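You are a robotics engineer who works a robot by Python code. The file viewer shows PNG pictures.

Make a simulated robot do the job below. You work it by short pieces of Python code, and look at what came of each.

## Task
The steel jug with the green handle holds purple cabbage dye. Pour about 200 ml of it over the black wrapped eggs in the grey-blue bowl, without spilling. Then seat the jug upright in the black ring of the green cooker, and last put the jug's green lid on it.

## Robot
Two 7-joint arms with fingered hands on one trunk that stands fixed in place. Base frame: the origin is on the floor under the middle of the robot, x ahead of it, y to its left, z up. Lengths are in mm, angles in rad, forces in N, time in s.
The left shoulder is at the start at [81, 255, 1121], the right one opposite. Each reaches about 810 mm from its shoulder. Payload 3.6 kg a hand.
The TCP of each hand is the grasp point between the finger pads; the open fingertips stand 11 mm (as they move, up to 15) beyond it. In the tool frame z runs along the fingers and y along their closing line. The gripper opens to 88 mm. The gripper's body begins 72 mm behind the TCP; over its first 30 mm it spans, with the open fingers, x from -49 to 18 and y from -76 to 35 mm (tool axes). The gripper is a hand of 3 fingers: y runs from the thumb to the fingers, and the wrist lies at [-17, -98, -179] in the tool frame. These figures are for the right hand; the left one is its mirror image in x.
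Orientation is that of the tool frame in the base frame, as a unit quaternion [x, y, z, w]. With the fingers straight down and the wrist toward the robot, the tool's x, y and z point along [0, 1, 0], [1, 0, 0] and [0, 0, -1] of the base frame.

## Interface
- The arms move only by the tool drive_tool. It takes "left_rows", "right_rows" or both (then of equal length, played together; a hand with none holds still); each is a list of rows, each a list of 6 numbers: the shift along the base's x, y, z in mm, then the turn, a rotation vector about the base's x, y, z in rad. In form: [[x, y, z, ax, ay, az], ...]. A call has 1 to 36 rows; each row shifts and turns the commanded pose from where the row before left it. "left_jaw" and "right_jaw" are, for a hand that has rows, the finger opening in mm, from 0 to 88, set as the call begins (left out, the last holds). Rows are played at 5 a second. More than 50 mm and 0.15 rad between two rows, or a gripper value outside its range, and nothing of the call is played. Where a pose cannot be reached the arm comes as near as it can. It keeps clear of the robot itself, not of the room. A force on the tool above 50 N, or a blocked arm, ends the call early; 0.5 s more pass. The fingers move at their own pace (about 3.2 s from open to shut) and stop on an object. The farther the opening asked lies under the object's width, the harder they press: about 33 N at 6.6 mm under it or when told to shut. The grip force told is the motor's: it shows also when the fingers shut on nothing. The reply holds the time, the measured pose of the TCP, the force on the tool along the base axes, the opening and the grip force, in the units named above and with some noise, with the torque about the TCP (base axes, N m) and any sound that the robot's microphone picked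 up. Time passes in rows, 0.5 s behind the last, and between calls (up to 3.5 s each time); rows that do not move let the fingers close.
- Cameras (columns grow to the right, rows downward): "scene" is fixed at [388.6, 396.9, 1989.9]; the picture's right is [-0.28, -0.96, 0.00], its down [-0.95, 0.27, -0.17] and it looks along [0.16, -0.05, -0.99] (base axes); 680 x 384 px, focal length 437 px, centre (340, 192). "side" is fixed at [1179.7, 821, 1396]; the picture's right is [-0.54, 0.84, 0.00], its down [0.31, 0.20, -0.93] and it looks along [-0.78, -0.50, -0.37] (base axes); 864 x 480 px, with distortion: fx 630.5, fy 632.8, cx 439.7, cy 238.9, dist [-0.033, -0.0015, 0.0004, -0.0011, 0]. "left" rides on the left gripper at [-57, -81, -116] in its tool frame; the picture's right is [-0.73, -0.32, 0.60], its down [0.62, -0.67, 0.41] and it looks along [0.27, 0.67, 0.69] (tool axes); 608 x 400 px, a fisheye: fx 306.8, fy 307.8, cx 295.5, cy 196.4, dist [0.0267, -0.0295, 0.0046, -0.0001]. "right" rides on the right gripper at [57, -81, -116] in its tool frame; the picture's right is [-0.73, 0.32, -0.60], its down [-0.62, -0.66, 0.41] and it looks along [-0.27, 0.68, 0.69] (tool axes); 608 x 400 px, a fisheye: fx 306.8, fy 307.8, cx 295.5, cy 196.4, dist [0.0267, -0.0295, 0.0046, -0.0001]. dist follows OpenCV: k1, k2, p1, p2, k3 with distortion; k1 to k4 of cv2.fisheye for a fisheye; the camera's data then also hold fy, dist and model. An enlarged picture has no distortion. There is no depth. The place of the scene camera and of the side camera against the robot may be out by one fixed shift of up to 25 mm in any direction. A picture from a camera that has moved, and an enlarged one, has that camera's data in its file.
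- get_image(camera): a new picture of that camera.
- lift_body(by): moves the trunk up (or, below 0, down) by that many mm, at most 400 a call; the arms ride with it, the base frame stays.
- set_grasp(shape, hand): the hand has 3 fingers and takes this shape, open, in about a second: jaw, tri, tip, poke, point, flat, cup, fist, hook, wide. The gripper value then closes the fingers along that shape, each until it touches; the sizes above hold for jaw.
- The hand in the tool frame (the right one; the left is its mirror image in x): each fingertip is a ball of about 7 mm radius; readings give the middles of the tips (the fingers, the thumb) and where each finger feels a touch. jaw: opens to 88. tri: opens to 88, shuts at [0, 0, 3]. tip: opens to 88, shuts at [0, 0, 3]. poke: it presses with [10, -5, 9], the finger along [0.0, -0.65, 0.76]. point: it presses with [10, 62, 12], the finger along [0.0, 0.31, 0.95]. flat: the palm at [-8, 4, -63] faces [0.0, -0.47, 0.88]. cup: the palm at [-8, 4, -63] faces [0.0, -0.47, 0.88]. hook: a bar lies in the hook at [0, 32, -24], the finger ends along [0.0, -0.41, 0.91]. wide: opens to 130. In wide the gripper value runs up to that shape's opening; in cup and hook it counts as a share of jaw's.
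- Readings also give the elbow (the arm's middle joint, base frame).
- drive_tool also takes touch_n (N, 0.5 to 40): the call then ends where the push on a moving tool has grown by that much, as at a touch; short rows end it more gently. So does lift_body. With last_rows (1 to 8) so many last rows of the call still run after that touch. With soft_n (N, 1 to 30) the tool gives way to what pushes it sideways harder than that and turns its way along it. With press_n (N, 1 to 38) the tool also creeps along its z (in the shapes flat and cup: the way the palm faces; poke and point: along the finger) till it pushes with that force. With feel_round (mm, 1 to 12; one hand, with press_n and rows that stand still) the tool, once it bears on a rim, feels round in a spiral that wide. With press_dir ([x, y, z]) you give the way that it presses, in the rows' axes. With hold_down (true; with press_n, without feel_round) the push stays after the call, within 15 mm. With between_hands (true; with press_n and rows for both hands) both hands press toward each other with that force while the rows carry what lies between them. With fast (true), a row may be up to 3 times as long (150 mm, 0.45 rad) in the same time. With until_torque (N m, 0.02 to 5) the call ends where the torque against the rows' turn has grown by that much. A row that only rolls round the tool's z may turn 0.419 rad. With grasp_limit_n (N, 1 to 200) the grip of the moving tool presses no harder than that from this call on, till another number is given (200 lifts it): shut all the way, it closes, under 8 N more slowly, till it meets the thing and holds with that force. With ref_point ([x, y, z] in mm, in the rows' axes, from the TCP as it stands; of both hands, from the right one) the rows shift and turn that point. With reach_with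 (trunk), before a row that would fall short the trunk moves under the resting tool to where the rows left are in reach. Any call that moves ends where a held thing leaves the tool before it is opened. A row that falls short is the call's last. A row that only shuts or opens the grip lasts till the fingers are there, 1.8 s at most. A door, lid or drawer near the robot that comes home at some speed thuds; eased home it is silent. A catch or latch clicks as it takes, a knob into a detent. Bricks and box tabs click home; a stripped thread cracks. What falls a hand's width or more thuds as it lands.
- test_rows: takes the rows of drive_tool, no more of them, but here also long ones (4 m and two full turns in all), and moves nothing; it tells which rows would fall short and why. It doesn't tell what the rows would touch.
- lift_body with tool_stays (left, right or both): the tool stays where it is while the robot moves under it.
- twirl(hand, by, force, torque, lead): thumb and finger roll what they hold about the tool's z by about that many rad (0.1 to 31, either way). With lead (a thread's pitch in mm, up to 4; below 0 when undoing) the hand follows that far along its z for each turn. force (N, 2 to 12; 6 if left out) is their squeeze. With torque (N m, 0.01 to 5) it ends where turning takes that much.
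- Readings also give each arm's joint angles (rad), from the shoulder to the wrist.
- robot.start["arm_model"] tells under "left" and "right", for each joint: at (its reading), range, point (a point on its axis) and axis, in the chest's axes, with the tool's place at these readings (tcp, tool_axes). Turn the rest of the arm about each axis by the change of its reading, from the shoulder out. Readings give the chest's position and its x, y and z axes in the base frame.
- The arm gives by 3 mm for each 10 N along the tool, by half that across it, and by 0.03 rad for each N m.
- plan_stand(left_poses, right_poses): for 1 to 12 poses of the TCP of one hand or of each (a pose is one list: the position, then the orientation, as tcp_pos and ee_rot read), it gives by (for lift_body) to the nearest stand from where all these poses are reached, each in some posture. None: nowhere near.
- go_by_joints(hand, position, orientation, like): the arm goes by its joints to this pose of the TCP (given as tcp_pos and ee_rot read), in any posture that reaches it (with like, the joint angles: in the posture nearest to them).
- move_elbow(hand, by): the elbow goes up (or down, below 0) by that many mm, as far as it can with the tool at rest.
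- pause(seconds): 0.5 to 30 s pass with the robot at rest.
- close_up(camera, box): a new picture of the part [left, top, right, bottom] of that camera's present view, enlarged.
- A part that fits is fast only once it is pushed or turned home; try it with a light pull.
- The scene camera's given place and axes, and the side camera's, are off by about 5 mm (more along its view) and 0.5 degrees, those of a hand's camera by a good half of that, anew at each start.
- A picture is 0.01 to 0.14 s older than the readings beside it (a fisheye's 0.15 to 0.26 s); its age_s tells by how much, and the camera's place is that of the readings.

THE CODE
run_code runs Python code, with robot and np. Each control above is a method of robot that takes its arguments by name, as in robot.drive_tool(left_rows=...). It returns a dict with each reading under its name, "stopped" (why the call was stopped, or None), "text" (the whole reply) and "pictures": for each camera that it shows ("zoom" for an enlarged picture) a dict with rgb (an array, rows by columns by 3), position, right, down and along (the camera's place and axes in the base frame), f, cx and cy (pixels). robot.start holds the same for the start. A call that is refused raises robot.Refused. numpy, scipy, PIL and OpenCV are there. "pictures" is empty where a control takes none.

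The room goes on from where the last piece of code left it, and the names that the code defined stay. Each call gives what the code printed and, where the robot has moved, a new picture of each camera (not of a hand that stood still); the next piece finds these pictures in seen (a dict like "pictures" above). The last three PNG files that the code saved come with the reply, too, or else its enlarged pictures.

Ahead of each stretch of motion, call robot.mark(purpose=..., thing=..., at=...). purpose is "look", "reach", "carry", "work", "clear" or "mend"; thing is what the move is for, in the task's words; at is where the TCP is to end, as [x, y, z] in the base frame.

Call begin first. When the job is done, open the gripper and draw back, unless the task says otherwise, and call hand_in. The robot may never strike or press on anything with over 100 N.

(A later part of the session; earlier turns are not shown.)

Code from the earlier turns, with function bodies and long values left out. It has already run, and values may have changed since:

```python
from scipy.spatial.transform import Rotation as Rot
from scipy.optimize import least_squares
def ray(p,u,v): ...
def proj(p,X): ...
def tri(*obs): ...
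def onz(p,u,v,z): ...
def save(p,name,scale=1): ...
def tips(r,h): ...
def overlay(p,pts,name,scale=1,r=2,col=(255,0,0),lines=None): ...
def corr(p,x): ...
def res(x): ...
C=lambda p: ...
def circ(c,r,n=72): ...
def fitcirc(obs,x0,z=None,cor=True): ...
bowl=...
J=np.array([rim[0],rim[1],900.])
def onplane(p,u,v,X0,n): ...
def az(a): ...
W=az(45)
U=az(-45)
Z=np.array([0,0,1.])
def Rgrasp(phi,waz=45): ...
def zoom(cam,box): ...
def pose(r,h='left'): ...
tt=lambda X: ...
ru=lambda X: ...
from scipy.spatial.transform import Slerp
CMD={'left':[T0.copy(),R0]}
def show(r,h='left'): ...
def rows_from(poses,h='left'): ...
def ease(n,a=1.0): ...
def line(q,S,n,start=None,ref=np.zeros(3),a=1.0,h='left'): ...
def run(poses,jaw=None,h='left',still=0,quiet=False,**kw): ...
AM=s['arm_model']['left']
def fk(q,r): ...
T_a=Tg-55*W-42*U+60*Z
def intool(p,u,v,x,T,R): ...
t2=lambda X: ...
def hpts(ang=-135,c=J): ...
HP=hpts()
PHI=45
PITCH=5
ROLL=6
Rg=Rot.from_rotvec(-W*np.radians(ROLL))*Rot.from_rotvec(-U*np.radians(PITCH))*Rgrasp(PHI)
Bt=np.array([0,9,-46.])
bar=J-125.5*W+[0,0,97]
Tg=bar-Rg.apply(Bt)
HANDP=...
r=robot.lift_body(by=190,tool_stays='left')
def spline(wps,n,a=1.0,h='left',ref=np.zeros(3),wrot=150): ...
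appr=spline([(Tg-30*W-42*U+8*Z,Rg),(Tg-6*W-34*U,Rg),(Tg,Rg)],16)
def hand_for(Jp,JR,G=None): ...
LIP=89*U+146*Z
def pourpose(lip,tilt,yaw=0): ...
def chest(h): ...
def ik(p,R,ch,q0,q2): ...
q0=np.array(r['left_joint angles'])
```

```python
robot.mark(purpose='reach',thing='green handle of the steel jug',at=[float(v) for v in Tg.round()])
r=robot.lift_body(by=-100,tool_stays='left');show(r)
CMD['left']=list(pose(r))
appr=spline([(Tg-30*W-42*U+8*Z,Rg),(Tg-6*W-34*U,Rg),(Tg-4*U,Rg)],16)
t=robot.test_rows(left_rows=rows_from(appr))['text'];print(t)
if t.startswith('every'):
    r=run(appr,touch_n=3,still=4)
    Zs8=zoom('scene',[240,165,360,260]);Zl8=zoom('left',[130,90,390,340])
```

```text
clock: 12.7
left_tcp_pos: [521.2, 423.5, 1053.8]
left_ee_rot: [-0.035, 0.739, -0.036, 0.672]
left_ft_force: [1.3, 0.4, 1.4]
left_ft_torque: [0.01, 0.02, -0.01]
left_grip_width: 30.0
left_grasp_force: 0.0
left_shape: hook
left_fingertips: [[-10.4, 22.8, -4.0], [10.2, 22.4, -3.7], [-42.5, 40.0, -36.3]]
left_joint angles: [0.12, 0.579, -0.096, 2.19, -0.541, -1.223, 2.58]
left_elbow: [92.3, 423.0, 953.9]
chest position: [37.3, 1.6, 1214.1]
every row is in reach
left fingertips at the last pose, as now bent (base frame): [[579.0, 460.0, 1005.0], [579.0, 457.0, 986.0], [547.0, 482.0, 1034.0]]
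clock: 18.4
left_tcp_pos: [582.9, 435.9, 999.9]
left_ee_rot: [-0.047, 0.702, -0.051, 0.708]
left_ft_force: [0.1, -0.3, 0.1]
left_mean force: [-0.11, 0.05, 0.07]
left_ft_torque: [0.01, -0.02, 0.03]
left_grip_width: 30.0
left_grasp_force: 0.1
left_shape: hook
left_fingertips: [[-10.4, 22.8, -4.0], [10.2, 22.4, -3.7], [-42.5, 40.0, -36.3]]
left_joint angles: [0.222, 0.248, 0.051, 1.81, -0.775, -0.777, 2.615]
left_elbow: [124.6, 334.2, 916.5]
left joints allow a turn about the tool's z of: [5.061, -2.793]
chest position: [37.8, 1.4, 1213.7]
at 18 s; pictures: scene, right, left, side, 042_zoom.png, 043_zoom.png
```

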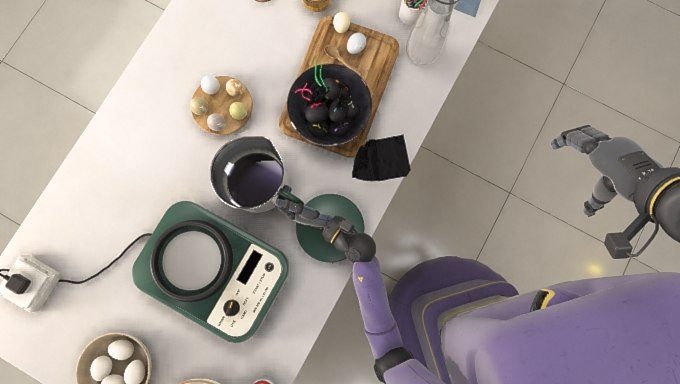

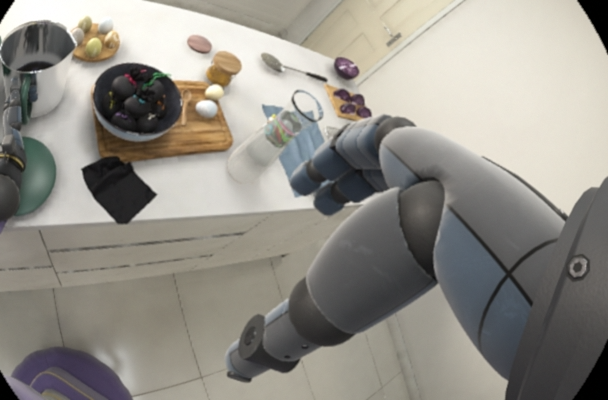

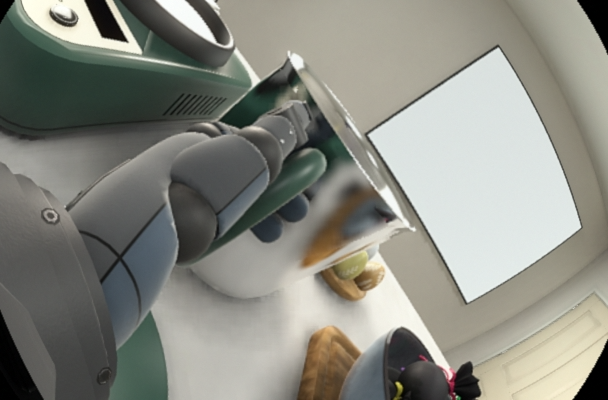

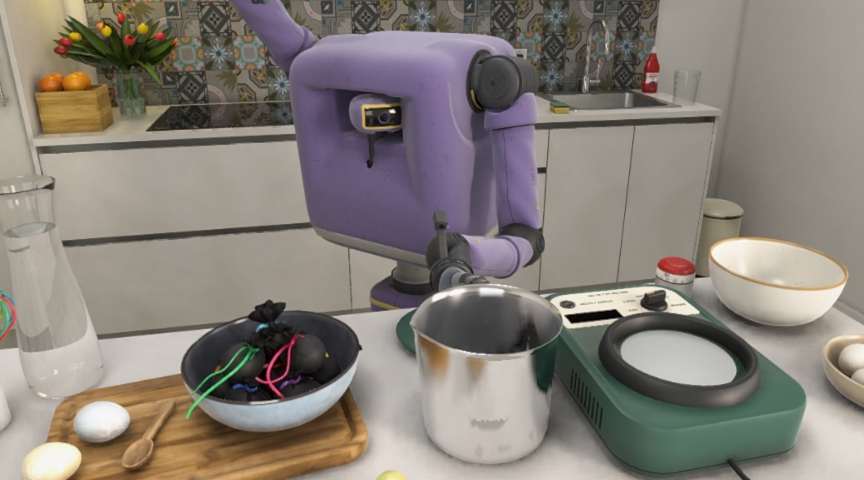

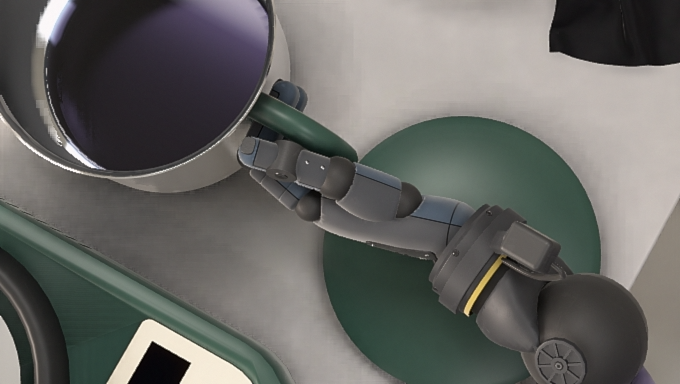

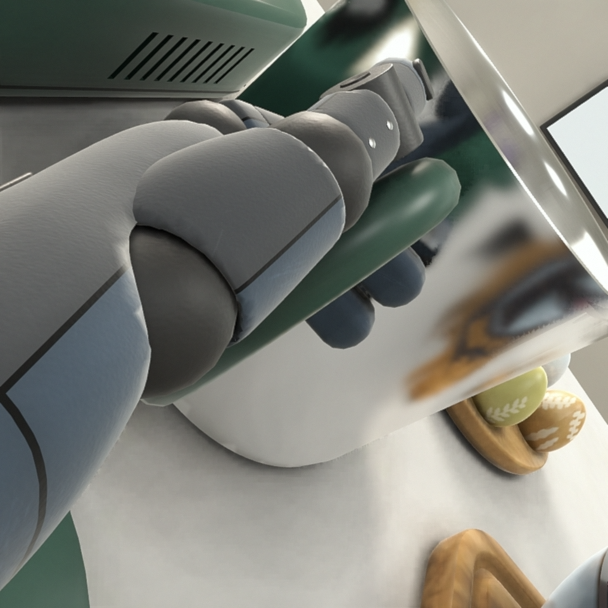

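```python
F0=np.array([-0.15,0.05,0.02])
r=run(line(Tg,Rg,3),jaw=26,still=7)
Zs8=zoom('scene',[240,165,360,260]);Zl8=zoom('left',[130,90,390,340]);Zr8=zoom('right',[0,50,70,170])
```

```text
clock: 21.4
left_tcp_pos: [585.3, 433.7, 998.1]
left_ee_rot: [-0.047, 0.702, -0.052, 0.709]
left_ft_force: [-1.9, 1.0, -0.3]
left_mean force: [-1.69, 1.23, 0.19]
left_ft_torque: [-0.01, -0.04, 0.0]
left_grip_width: 11.7
left_grasp_force: 0.1
left_shape: hook
left_fingertips: [[-9.8, 1.0, -17.7], [10.2, 0.9, -16.8], [-42.0, 39.6, -35.5]]
left_touch: [-, -, [-31.2, 14.8, -41.6]]
left_joint angles: [0.227, 0.241, 0.047, 1.803, -0.782, -0.775, 2.618]
left_elbow: [127.1, 328.0, 915.7]
left joints allow a turn about the tool's z of: [5.061, -2.793]
chest position: [37.6, 1.6, 1213.7]
at 21 s; pictures: scene, left, side, 046_zoom.png, 047_zoom.png, 048_zoom.png
```

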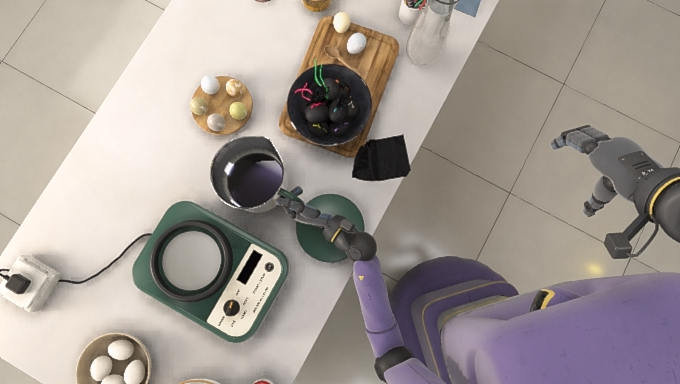

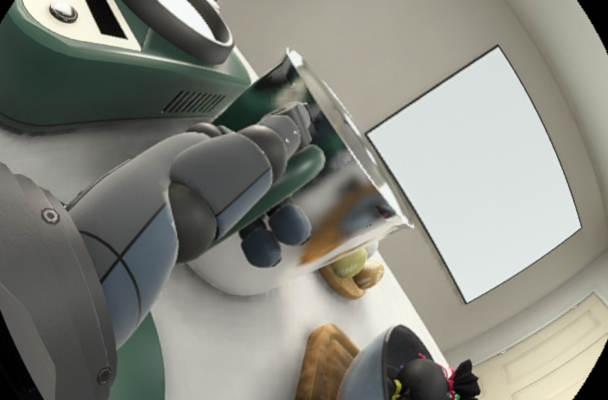

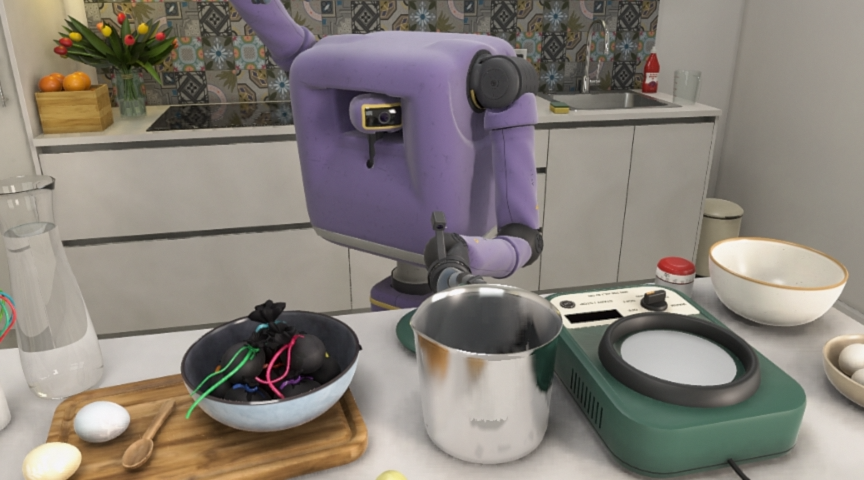

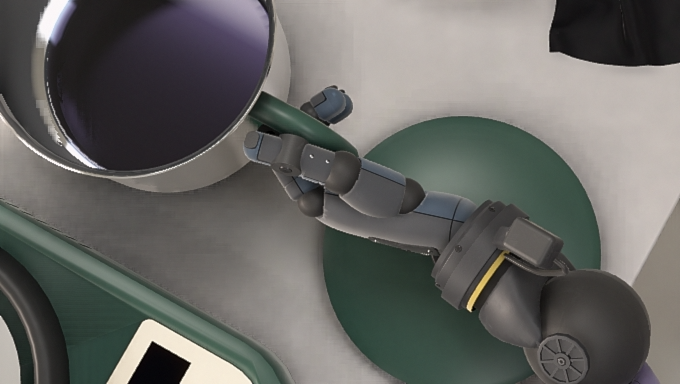

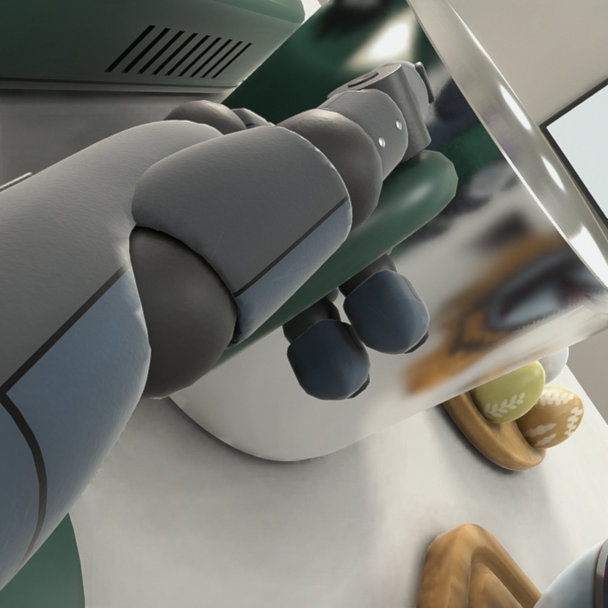

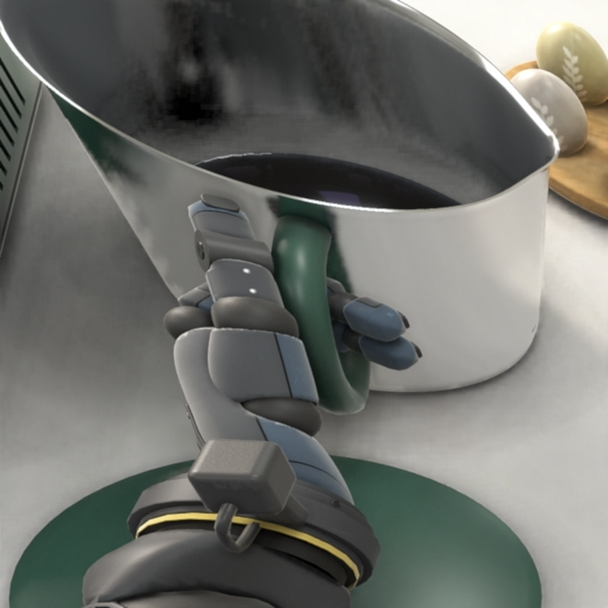

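```python
r=run([],jaw=0,still=8)
Zs8=zoom('scene',[240,165,360,260]);Zl8=zoom('left',[130,90,390,340]);Zr8=zoom('right',[0,50,70,170])
```

```text
clock: 23.8
left_tcp_pos: [587.0, 434.9, 998.9]
left_ee_rot: [-0.048, 0.701, -0.051, 0.71]
left_ft_force: [3.0, 2.0, -0.1]
left_mean force: [0.41, 1.24, 0.03]
left_ft_torque: [0.01, -0.15, 0.0]
left_grip_width: 0.0
left_grasp_force: 33.1
left_shape: hook
left_fingertips: [[-9.9, -14.9, -40.3], [9.4, -14.8, -40.6], [-43.3, 41.3, -37.0]]
left_touch: [[-11.5, 2.9, -39.0], -, [-30.9, 14.6, -44.7]]
left_joint angles: [0.232, 0.237, 0.047, 1.796, -0.791, -0.771, 2.623]
left_elbow: [127.0, 330.4, 916.4]
left joints allow a turn about the tool's z of: [5.061, -2.793]
chest position: [37.7, 0.5, 1213.3]
at 24 s; pictures: scene, left, side, 051_zoom.png, 052_zoom.png, 053_zoom.png
```

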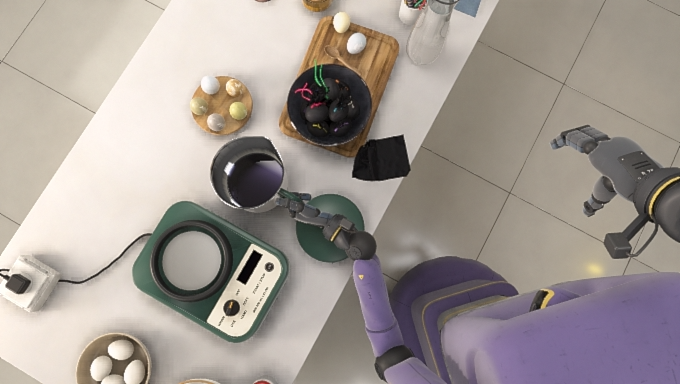

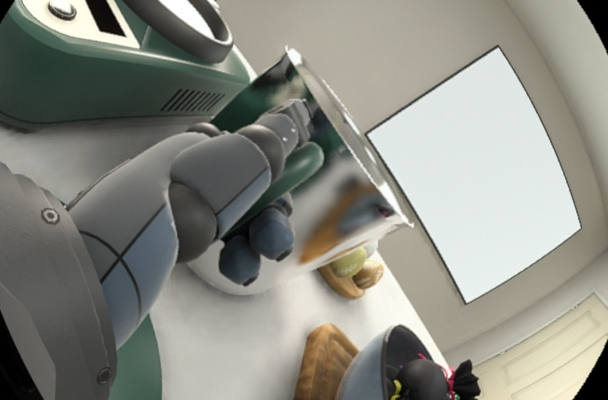

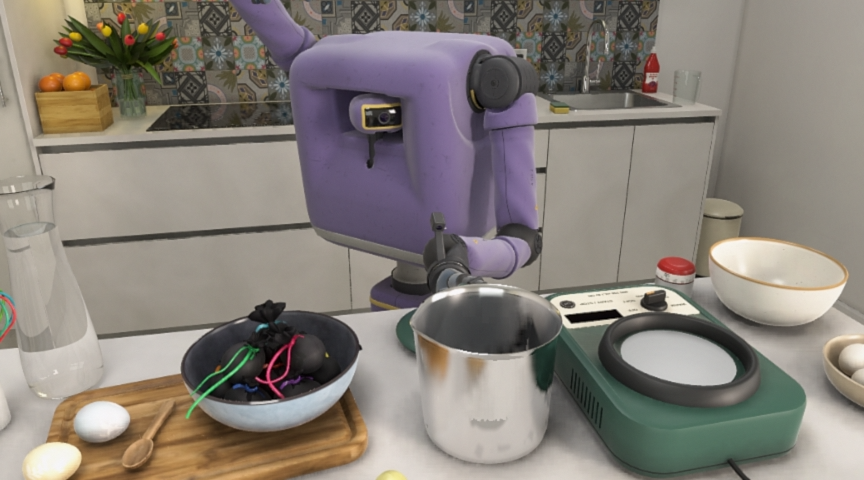

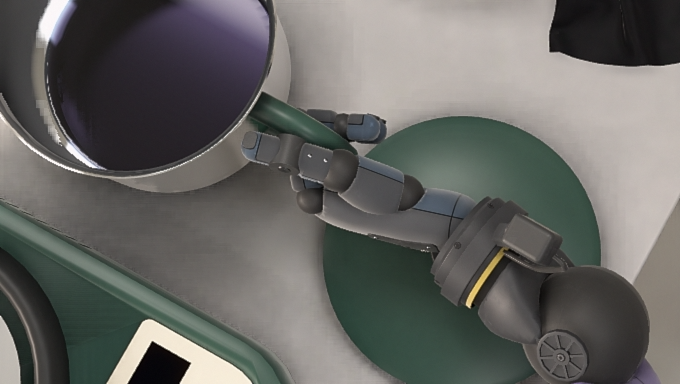

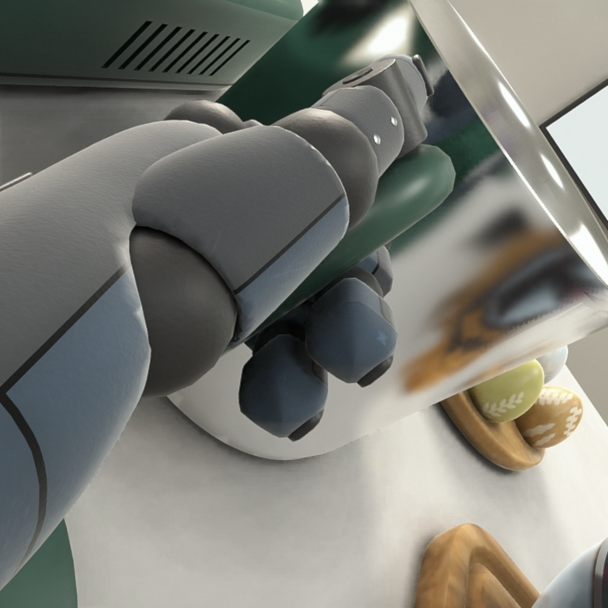

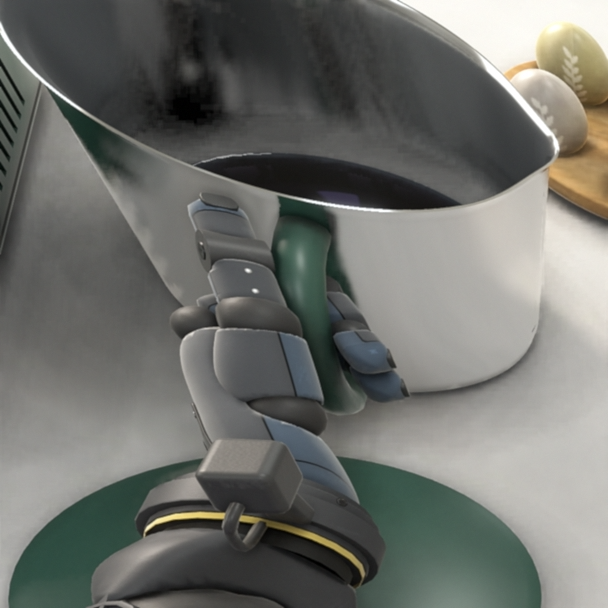

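```python
def wrench(r,F=None):
    T,R=pose(r);F=np.array(r.get('left_mean force',r['left_ft_force']))-F0;M=np.array(r['left_ft_torque'])
    b=T+R.apply(Bt);Mb=M+np.cross((T-b)/1000,F)
    print('F(w,u,z)',np.round([F@W,F@U,F[2]],2),'M at bar (w,u,z)',np.round([Mb@W,Mb@U,Mb[2]],3),'bar',ru(b))
robot.mark(purpose='carry',thing='steel jug',at=[float(v) for v in (Tg+14*Z).round()])
R_1=Rot.from_rotvec(U*np.radians(4))*Rg
r=run(line(bar+14*Z+2*W-R_1.apply(Bt),R_1,6,ref=Bt),still=4);wrench(r)
Zd9=zoom('side',[380,230,600,480]);Zs8=zoom('scene',[200,125,360,260]);Zr8=zoom('right',[0,40,75,170])
```

```text
clock: 25.9
left_tcp_pos: [588.3, 434.8, 1015.4]
left_ee_rot: [-0.031, 0.683, -0.033, 0.729]
left_ft_force: [0.8, 1.6, -5.8]
left_mean force: [1.34, 1.33, -5.37]
left_ft_torque: [-0.07, -0.3, 0.06]
left_grip_width: 0.0
left_grasp_force: 33.3
left_shape: hook
left_fingertips: [[-10.6, -19.2, -48.7], [10.0, -20.0, -48.3], [-44.2, 39.9, -36.3]]
left_touch: [[-11.3, -0.1, -41.9], -, [-21.6, 4.8, -53.6]]
left_joint angles: [0.237, 0.239, 0.049, 1.799, -0.869, -0.74, 2.67]
left_elbow: [128.7, 332.7, 916.9]
left joints allow a turn about the tool's z of: [0.698, -2.967]
chest position: [38.7, 3.1, 1212.9]
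F(w,u,z) [ 1.96  0.15 -5.39] M at bar (w,u,z) [-0.052  0.015  0.132] bar [ 123.3    0.4 1011.6]
at 26 s; pictures: scene, left, side, 056_zoom.png, 057_zoom.png, 058_zoom.png
```

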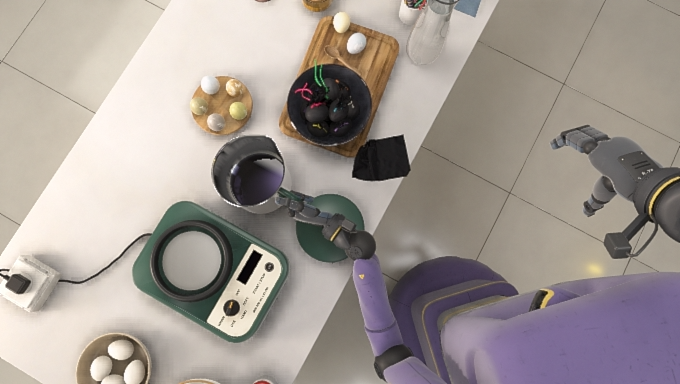

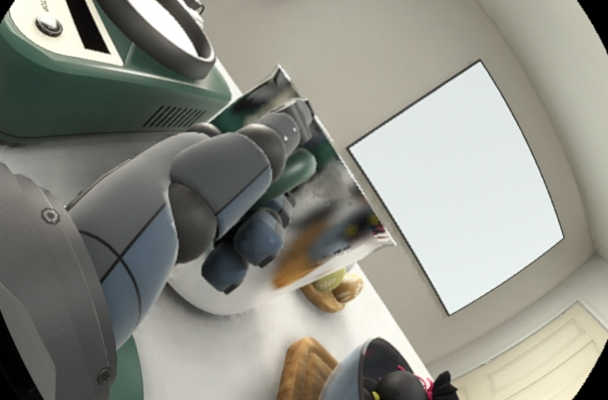

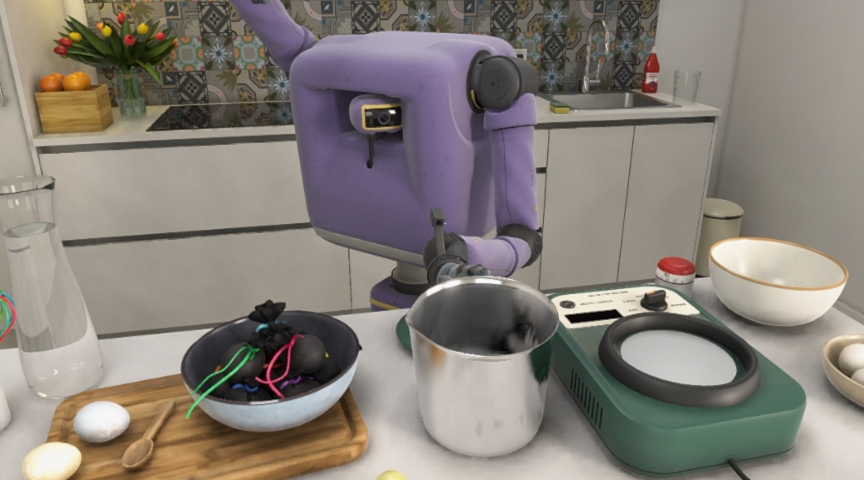

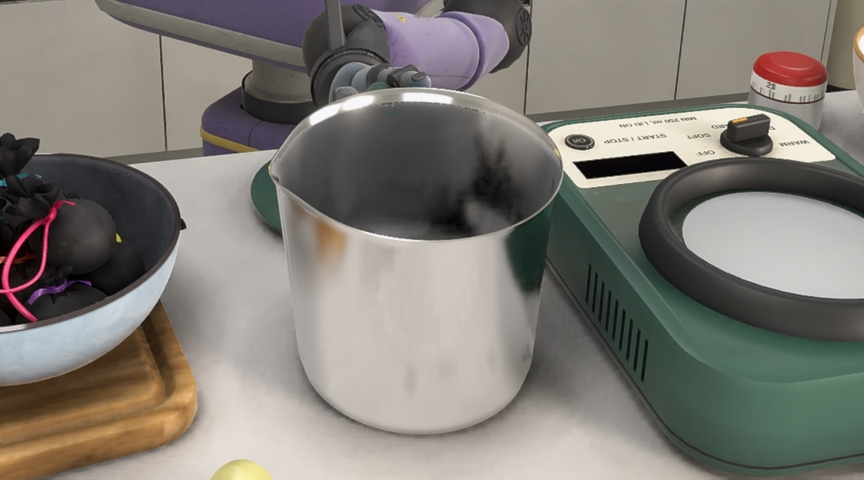

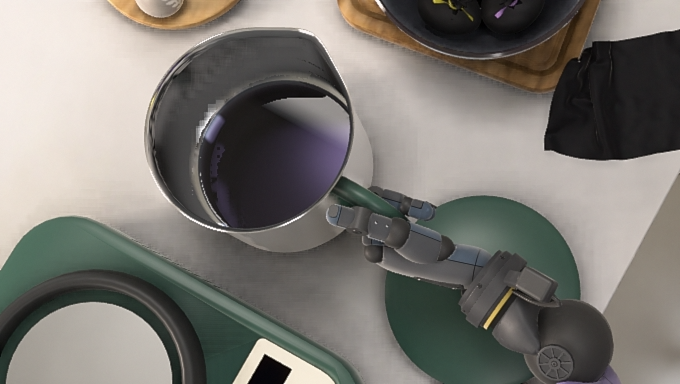

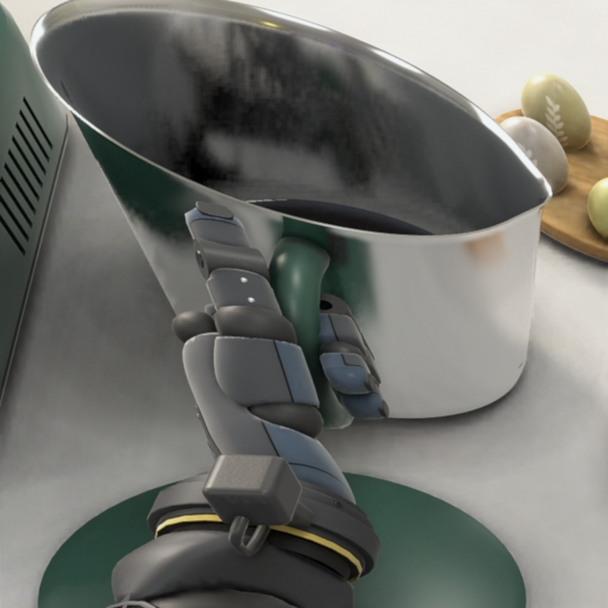

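```python
r=robot.pause(seconds=2);show(r);wrench(r)
Zd9=zoom('side',[380,230,600,480]);Zs8=zoom('scene',[200,125,360,260]);Zr8=zoom('right',[0,40,75,170])
```

```text
clock: 27.9
left_tcp_pos: [588.2, 434.8, 1015.3]
left_ee_rot: [-0.031, 0.683, -0.033, 0.729]
left_ft_force: [1.0, 2.8, -5.4]
left_mean force: [1.06, 1.47, -5.38]
left_ft_torque: [-0.05, -0.35, 0.03]
left_grip_width: 0.0
left_grasp_force: 32.9
left_shape: hook
left_fingertips: [[-10.6, -19.2, -48.7], [10.0, -20.0, -48.3], [-44.2, 39.9, -36.3]]
left_touch: [[-11.1, 0.0, -42.6], -, [-21.4, 4.6, -53.0]]
left_joint angles: [0.237, 0.239, 0.049, 1.799, -0.869, -0.74, 2.67]
left_elbow: [128.7, 332.7, 916.9]
chest position: [38.7, 3.0, 1212.9]
F(w,u,z) [ 1.86 -0.15 -5.4 ] M at bar (w,u,z) [-0.074  0.064  0.106] bar [ 123.3    0.3 1011.5]
at 28 s; pictures: scene, side, 061_zoom.png, 062_zoom.png, 063_zoom.png
```

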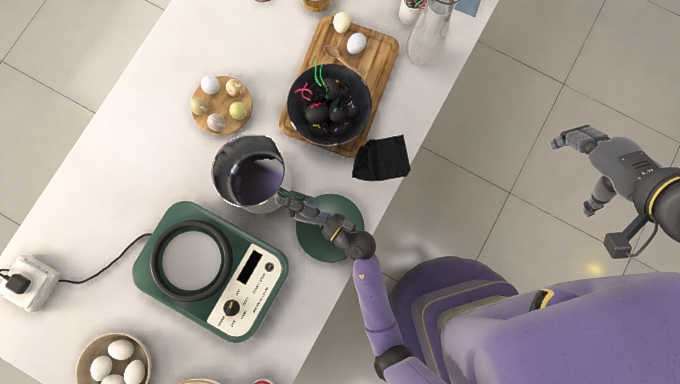

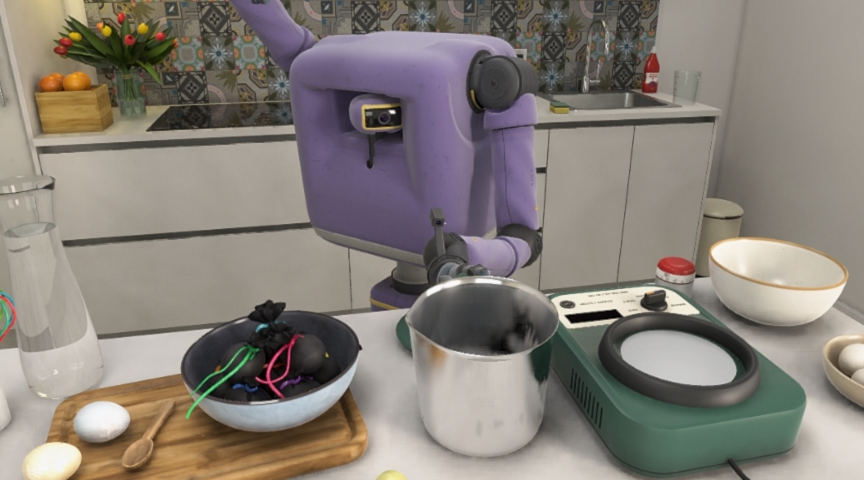

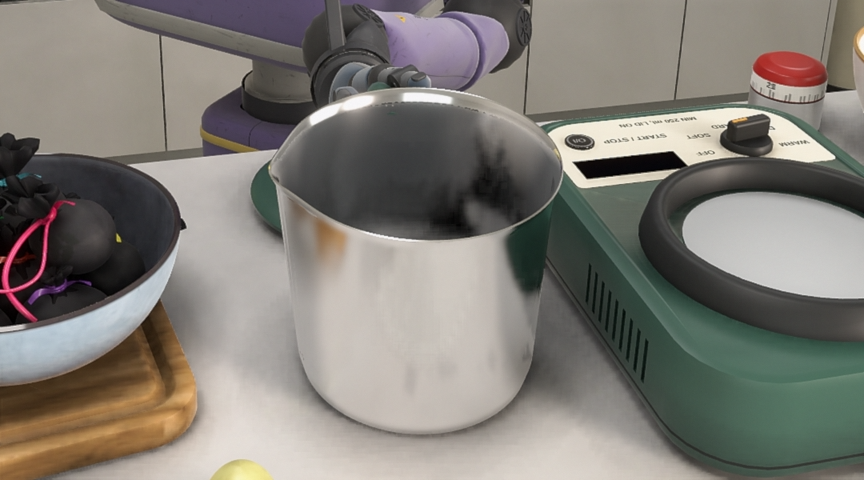

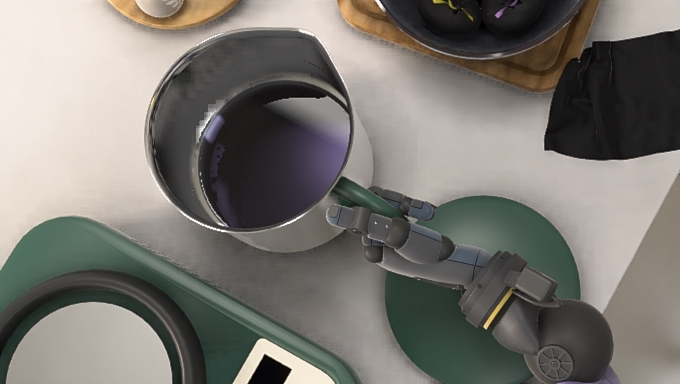

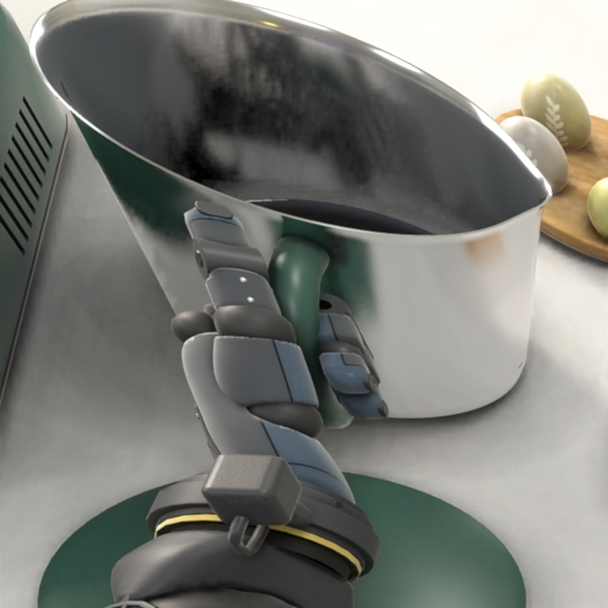

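```python
Bt=np.array([0,2.5,-51.])
T3,R3=pose(r);b3=T3+R3.apply(Bt);print('bar now',ru(b3))
def circ3(c,n,rad,N=720):
    n=n/np.linalg.norm(n);a=np.cross(n,[0.3,1,0.01]);a/=np.linalg.norm(a);b=np.cross(n,a);t=np.linspace(0,2*np.pi,N,endpoint=False)
    return c+rad*(np.outer(np.cos(t),a)+np.outer(np.sin(t),b))
def fitrim(obs,c0,n0,rad=81.2):
    n0=np.array(n0,float);n0/=np.linalg.norm(n0);a=np.cross(n0,[0.3,1,0.01]);a/=np.linalg.norm(a);b=np.cross(n0,a)
    def un(x):
        n=n0+a*x[3]/100+b*x[4]/100;return np.array(c0)+x[:3],n/np.linalg.norm(n)
    def f(x):
        c,n=un(x);pts3=circ3(c,n,rad,1440);r=[]
        for p,pts in obs:
            pp=proj(C(p),pts3)
            for u,v in pts:
                d=np.hypot(pp[:,0]-u,pp[:,1]-v);i=d.argmin();t=pp[(i+1)%1440]-pp[i-1];t/=np.linalg.norm(t)
                r.append(t[0]*(v-pp[i,1])-t[1]*(u-pp[i,0]))
        return np.array(r)
    so=least_squares(f,np.zeros(5));c,n=un(so.x);return c,n,so.fun.round(1)
c,n,e=fitrim([(Zd9,[(410,88),(480,96),(535,122),(564,165),(545,206),(490,233),(420,240),(370,234),(340,98)]),(Zs8,[(144,130),(160,85),(200,45),(155,175),(190,217),(250,232),(305,214),(340,175)])],J+146*Z,Z)
print(ru(c),np.degrees([n@W,n@U]),e,'base',ru(c-146*n))
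J2=c-146*n;J2[2]=900
def Rh(waz,beta,phi=100): return Rot.from_rotvec(az(waz-90)*np.radians(beta))*Rgrasp(phi,waz)
def hp(b,R): return (np.array(b,float)-R.apply(Bt),R)
def jugpose(base,waz,beta): return hp(np.array(base)-125.5*az(waz)+97*Z,Rh(waz,beta))
def pourhand(lip,waz,tilt,beta):
    Q=Rot.from_rotvec(-az(waz-90)*np.radians(tilt))
    return hp(np.array(lip)+Q.apply(-(125.5+81)*az(waz)-49*Z),Q*Rh(waz,beta))
ch={'chest position':r['chest position'],'chest axes':r['chest axes']};q0=np.array(r['left_joint angles'])
B0=np.array([bowl[0],bowl[1],0])
for beta in(5,20):
    seq={'grasp':jugpose(J2,35,beta),'lift':jugpose(J2+100*Z,20,beta)}
    for al in(0,-20,-40): seq['pour%d'%al]=pourhand(B0-25*az(al)+1055*Z,al,77,5)
    for al in(45,60): seq['ring%d'%al]=jugpose([484,712,975],al,beta)
    for k,(p,R) in seq.items():
        for q2 in (0.2,0.7):
            q,c_,e=ik(p,R,ch,q0,q2);print(beta,k,q.round(2),'elbow',e.round(),'wrist',(p+R.apply([17,-98,-179])).round(),'' if c_<1e-6 else 'X')
    print(robot.test_rows(left_rows=rows_from([seq[k] for k in('grasp','lift','pour-20','lift','ring45')]))['text'])
```

```text
bar now [ 131.5    1.3 1011.8]
[   1.5    5.2 1050.5] [4.62  1.216] [-1.1 -0.1  0.2  1.9  0.7 -0.5 -0.8  0.3  0.7  1.1 -1.1 -1.5 -2.2 -1.1 -0.9 -0.2 -1.1] base [ 13.2   2.1 905. ]
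5 grasp [ 0.53  0.2  -0.17  1.34 -1.37 -1.54  3.03] elbow [213. 313. 947.] wrist [501. 288. 971.] 
5 grasp [ 1.11  0.7  -1.48  1.34 -0.22 -2.1   3.58] elbow [ 276.  435. 1079.] wrist [501. 288. 971.] 
5 lift [ 0.45  0.2   0.05  1.79 -1.19 -1.2   2.6 ] elbow [189. 319. 936.] wrist [ 445.  327. 1071.] 
5 lift [ 0.56  0.7  -0.46  1.79 -0.82 -1.66  2.89] elbow [ 190.  447. 1003.] wrist [ 445.  327. 1071.] 
5 pour0 [ 1.51  0.2  -0.67  1.06 -0.17 -2.15  1.62] elbow [ 365.  300. 1188.] wrist [ 583.  190. 1343.] 
5 pour0 [ 1.91  0.41 -1.57  1.1   0.85 -1.99  2.12] elbow [ 344.  353. 1284.] wrist [ 583.  190. 1343.] X
5 pour-20 [ 1.33  0.2  -0.29  1.3  -0.35 -1.94  1.14] elbow [ 355.  310. 1138.] wrist [ 552.  255. 1343.] 
5 pour-20 [ 1.92  0.62 -1.57  1.3   0.85 -1.75  1.88] elbow [ 317.  414. 1281.] wrist [ 552.  255. 1343.] X
5 pour-40 [ 1.29  0.2  -0.04  1.31 -0.24 -1.71  0.74] elbow [ 351.  317. 1128.] wrist [ 544.  327. 1343.] 
5 pour-40 [ 1.61  0.7  -1.02  1.31  0.62 -1.59  1.36] elbow [ 311.  438. 1214.] wrist [ 544.  327. 1343.] 
5 ring45 [ 0.41  0.2   0.49  1.71 -1.36 -1.13  2.67] elbow [174. 331. 932.] wrist [ 406.  462. 1046.] 
5 ring45 [ 0.25  0.7   0.05  1.71 -0.94 -1.64  2.9 ] elbow [123. 458. 982.] wrist [ 406.  462. 1046.] 
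5 ring60 [ 0.59  0.2   0.4   1.44 -1.59 -1.4   2.8 ] elbow [225. 329. 959.] wrist [ 473.  450. 1046.] 
5 ring60 [ 0.54  0.7  -0.21  1.44 -0.98 -1.92  2.95] elbow [ 186.  452. 1006.] wrist [ 473.  450. 1046.] 
every row is in reach
left fingertips at the last pose, as now bent (base frame): [[414.0, 611.0, 1082.0], [415.0, 613.0, 1063.0], [370.0, 654.0, 1117.0]]
20 grasp [ 0.56  0.2  -0.18  1.2  -1.55 -1.54  3.34] elbow [220. 313. 952.] wrist [509. 294. 944.] 
20 grasp [ 1.13  0.65 -1.57  1.21 -0.31 -2.13  3.78] elbow [ 285.  421. 1077.] wrist [509. 294. 944.] X
20 lift [ 0.44  0.2   0.05  1.7  -1.41 -1.12  2.97] elbow [187. 319. 935.] wrist [ 455.  331. 1044.] 
20 lift [ 0.57  0.7  -0.52  1.7  -0.99 -1.63  3.17] elbow [ 192.  446. 1003.] wrist [ 455.  331. 1044.] 
20 pour0 [ 1.51  0.2  -0.67  1.06 -0.17 -2.15  1.62] elbow [ 365.  300. 1188.] wrist [ 583.  190. 1343.] 
20 pour0 [ 1.91  0.41 -1.57  1.1   0.85 -1.99  2.12] elbow [ 344.  353. 1284.] wrist [ 583.  190. 1343.] X
20 pour-20 [ 1.33  0.2  -0.29  1.3  -0.35 -1.94  1.14] elbow [ 355.  310. 1138.] wrist [ 552.  255. 1343.] 
20 pour-20 [ 1.92  0.62 -1.57  1.3   0.85 -1.75  1.88] elbow [ 317.  414. 1281.] wrist [ 552.  255. 1343.] X
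20 pour-40 [ 1.29  0.2  -0.04  1.31 -0.24 -1.71  0.74] elbow [ 351.  317. 1128.] wrist [ 544.  327. 1343.] 
20 pour-40 [ 1.61  0.7  -1.02  1.31  0.62 -1.59  1.36] elbow [ 311.  438. 1214.] wrist [ 544.  327. 1343.] 
20 ring45 [ 0.41  0.2   0.49  1.61 -1.6  -1.06  3.06] elbow [174. 331. 932.] wrist [ 413.  470. 1019.] 
20 ring45 [ 0.27  0.7   0.    1.61 -1.11 -1.61  3.18] elbow [126. 457. 982.] wrist [ 413.  470. 1019.] 
20 ring60 [ 0.6   0.2   0.43  1.34 -1.8  -1.36  3.13] elbow [226. 330. 960.] wrist [ 478.  459. 1019.] 
20 ring60 [ 0.55  0.7  -0.26  1.34 -1.12 -1.9   3.19] elbow [ 189.  451. 1006.] wrist [ 478.  459. 1019.] 
left hand would fall short: row 1, 2, 5 (row 1: joint 7 at its end (1 is at the shoulder); short by 30.0 mm and 0.454 rad; another posture of the arm reaches the last pose; with reach_with the robot looks for a place from which the rows are in reach)
left fingertips at the last pose, as now bent (base frame): [[412.0, 609.0, 1084.0], [417.0, 614.0, 1065.0], [362.0, 645.0, 1116.0]]
at 28 s; pictures: scene, side
```

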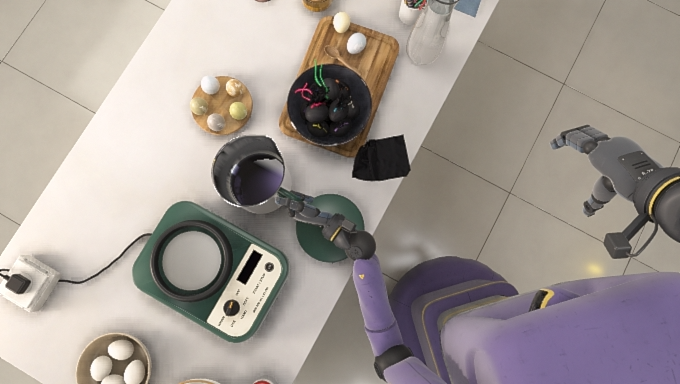

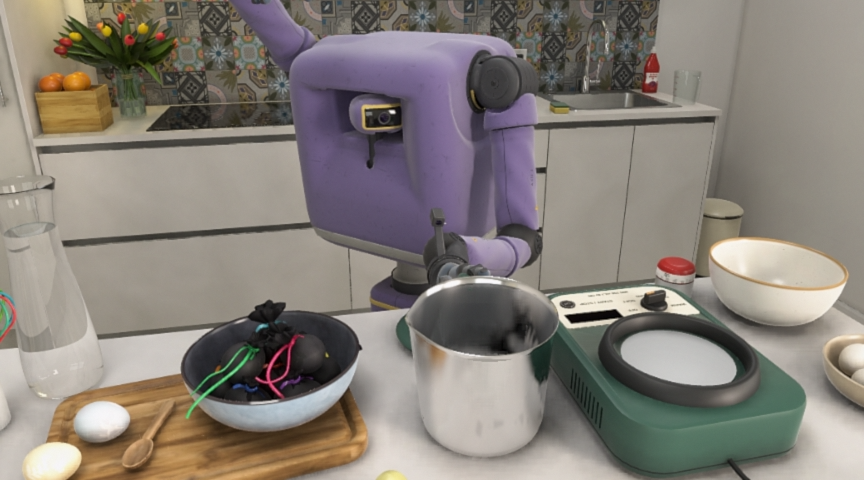

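```python
J3=J2+4*W
pA=jugpose(J3,34,3)
path=line(*pA,14,ref=Bt)
t=robot.test_rows(left_rows=rows_from(path))['text'];print(t)
robot.mark(purpose='mend',thing='grip on the green handle of the steel jug',at=[float(v) for v in pA[0].round()])
if t.startswith('every'):
    r=run(path,still=4);wrench(r)
    Zd9=zoom('side',[380,230,600,480]);Zs8=zoom('scene',[200,125,380,260]);Zr8=zoom('right',[0,40,85,190])
```

```text
every row is in reach
left fingertips at the last pose, as now bent (base frame): [[537.0, 438.0, 1007.0], [538.0, 438.0, 987.0], [503.0, 488.0, 1041.0]]
clock: 31.6
left_tcp_pos: [559.1, 484.2, 1000.9]
left_ee_rot: [-0.259, 0.635, 0.27, 0.675]
left_ft_force: [-0.5, -2.7, -1.7]
left_mean force: [-1.21, -3.01, -2.2]
left_ft_torque: [0.23, -0.15, -0.18]
left_grip_width: 0.0
left_grasp_force: 33.0
left_shape: hook
left_fingertips: [[-10.0, -20.4, -50.6], [10.4, -21.6, -51.2], [-44.5, 39.6, -36.6]]
left_touch: [[-12.5, -1.1, -41.9], [9.9, 12.4, -52.7], [-21.5, 2.8, -52.5]]
left_joint angles: [0.513, 0.147, -0.073, 1.375, -1.421, -1.45, 2.969]
left_elbow: [208.8, 300.9, 942.8]
left joints allow a turn about the tool's z of: [5.934, -0.175]
chest position: [38.4, 0.2, 1212.7]
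F(w,u,z) [-2.91  1.41 -2.22] M at bar (w,u,z) [ 0.068  0.164 -0.262] bar [133.8 -19.8 997.9]
at 32 s; pictures: scene, left, side, 070_zoom.png, 071_zoom.png, 072_zoom.png
```

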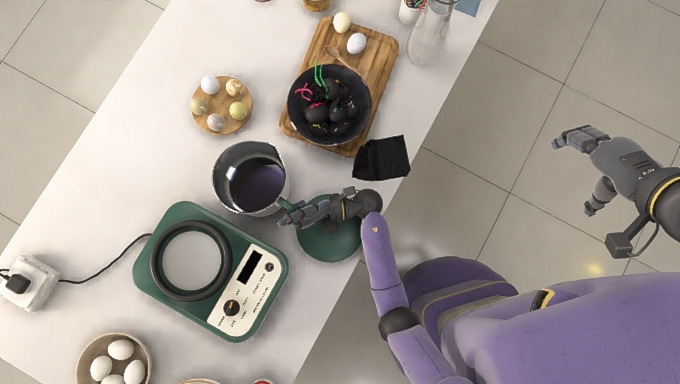

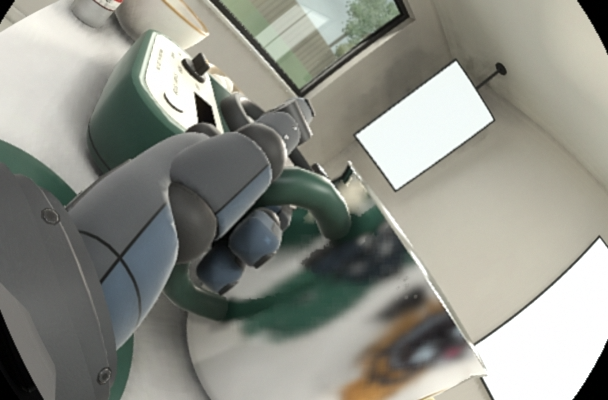

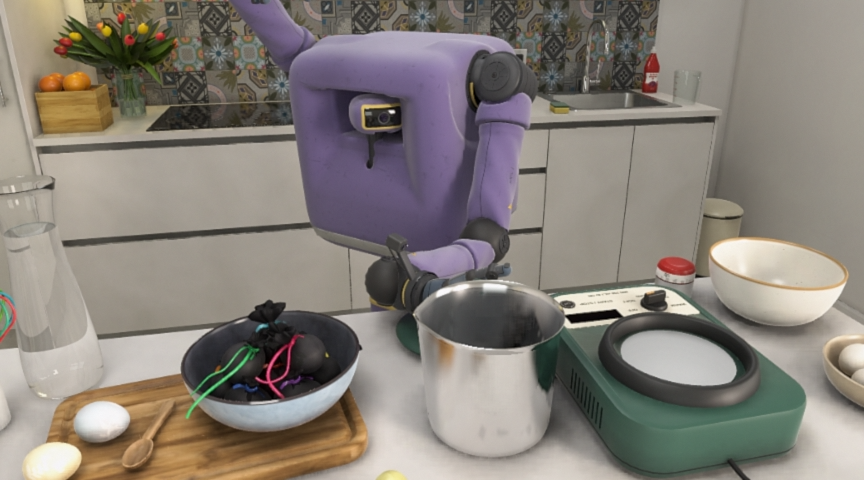

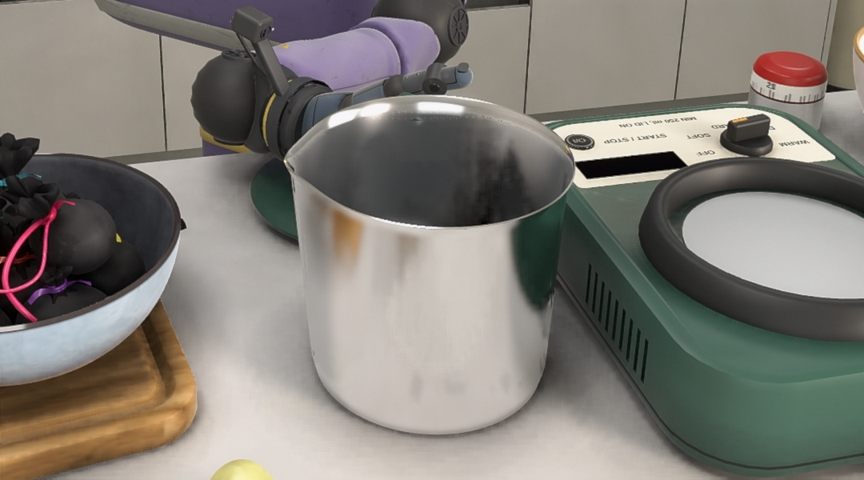

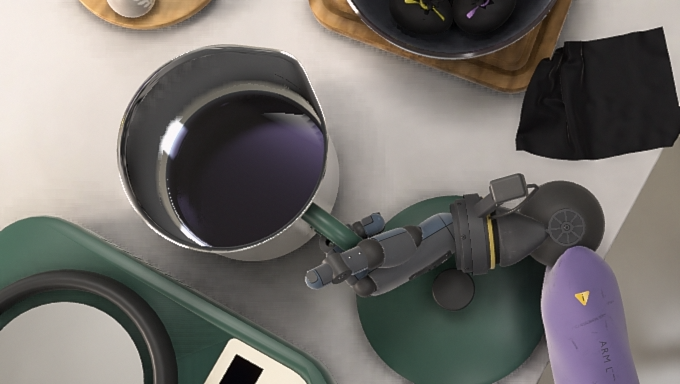

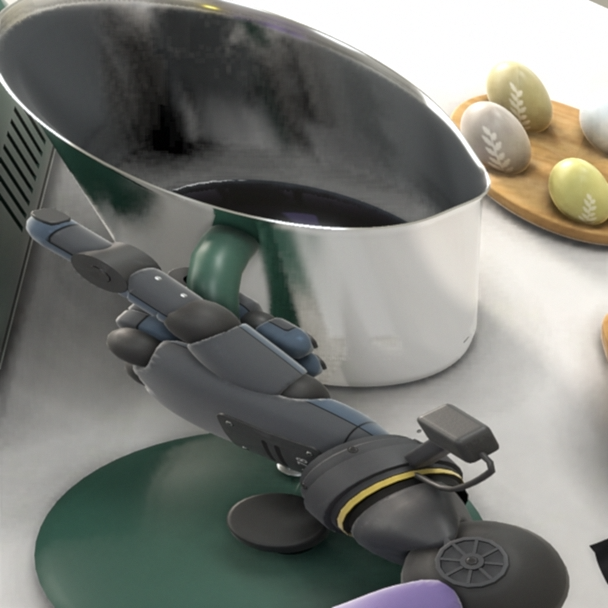

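```python
pB=jugpose(J3+25*Z,32,6)
path=line(*pB,8,ref=Bt)
t=robot.test_rows(left_rows=rows_from(path))['text'];print(t)
robot.mark(purpose='carry',thing='steel jug',at=[float(v) for v in pB[0].round()])
if t.startswith('every'):
    r=run(path,still=4);wrench(r)
    Zd9=zoom('side',[380,230,600,480]);Zs8=zoom('scene',[200,125,380,260]);Zl8=zoom('left',[140,110,400,350])
```

```text
every row is in reach
left fingertips at the last pose, as now bent (base frame): [[532.0, 438.0, 1032.0], [534.0, 439.0, 1012.0], [499.0, 491.0, 1066.0]]
clock: 34.1
left_tcp_pos: [557.4, 486.7, 1026.5]
left_ee_rot: [-0.245, 0.628, 0.261, 0.691]
left_ft_force: [2.0, -0.2, -6.8]
left_mean force: [0.96, 0.5, -7.02]
left_ft_torque: [0.06, 0.01, -0.05]
left_grip_width: 0.0
left_grasp_force: 33.1
left_shape: hook
left_fingertips: [[-10.0, -20.4, -50.6], [10.4, -21.6, -51.2], [-44.2, 39.5, -35.8]]
left_touch: [[-13.4, 0.9, -40.5], -, [-22.0, 3.6, -52.8]]
left_joint angles: [0.503, 0.216, -0.126, 1.471, -1.353, -1.468, 2.927]
left_elbow: [201.7, 316.3, 943.6]
left joints allow a turn about the tool's z of: [6.283, -0.524]
chest position: [39.1, 1.7, 1212.2]
F(w,u,z) [ 1.1   0.47 -7.04] M at bar (w,u,z) [ 0.088 -0.326 -0.068] bar [ 132.9  -24.6 1021.8]
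at 34 s; pictures: scene, left, side, 076_zoom.png, 077_zoom.png, 078_zoom.png
```

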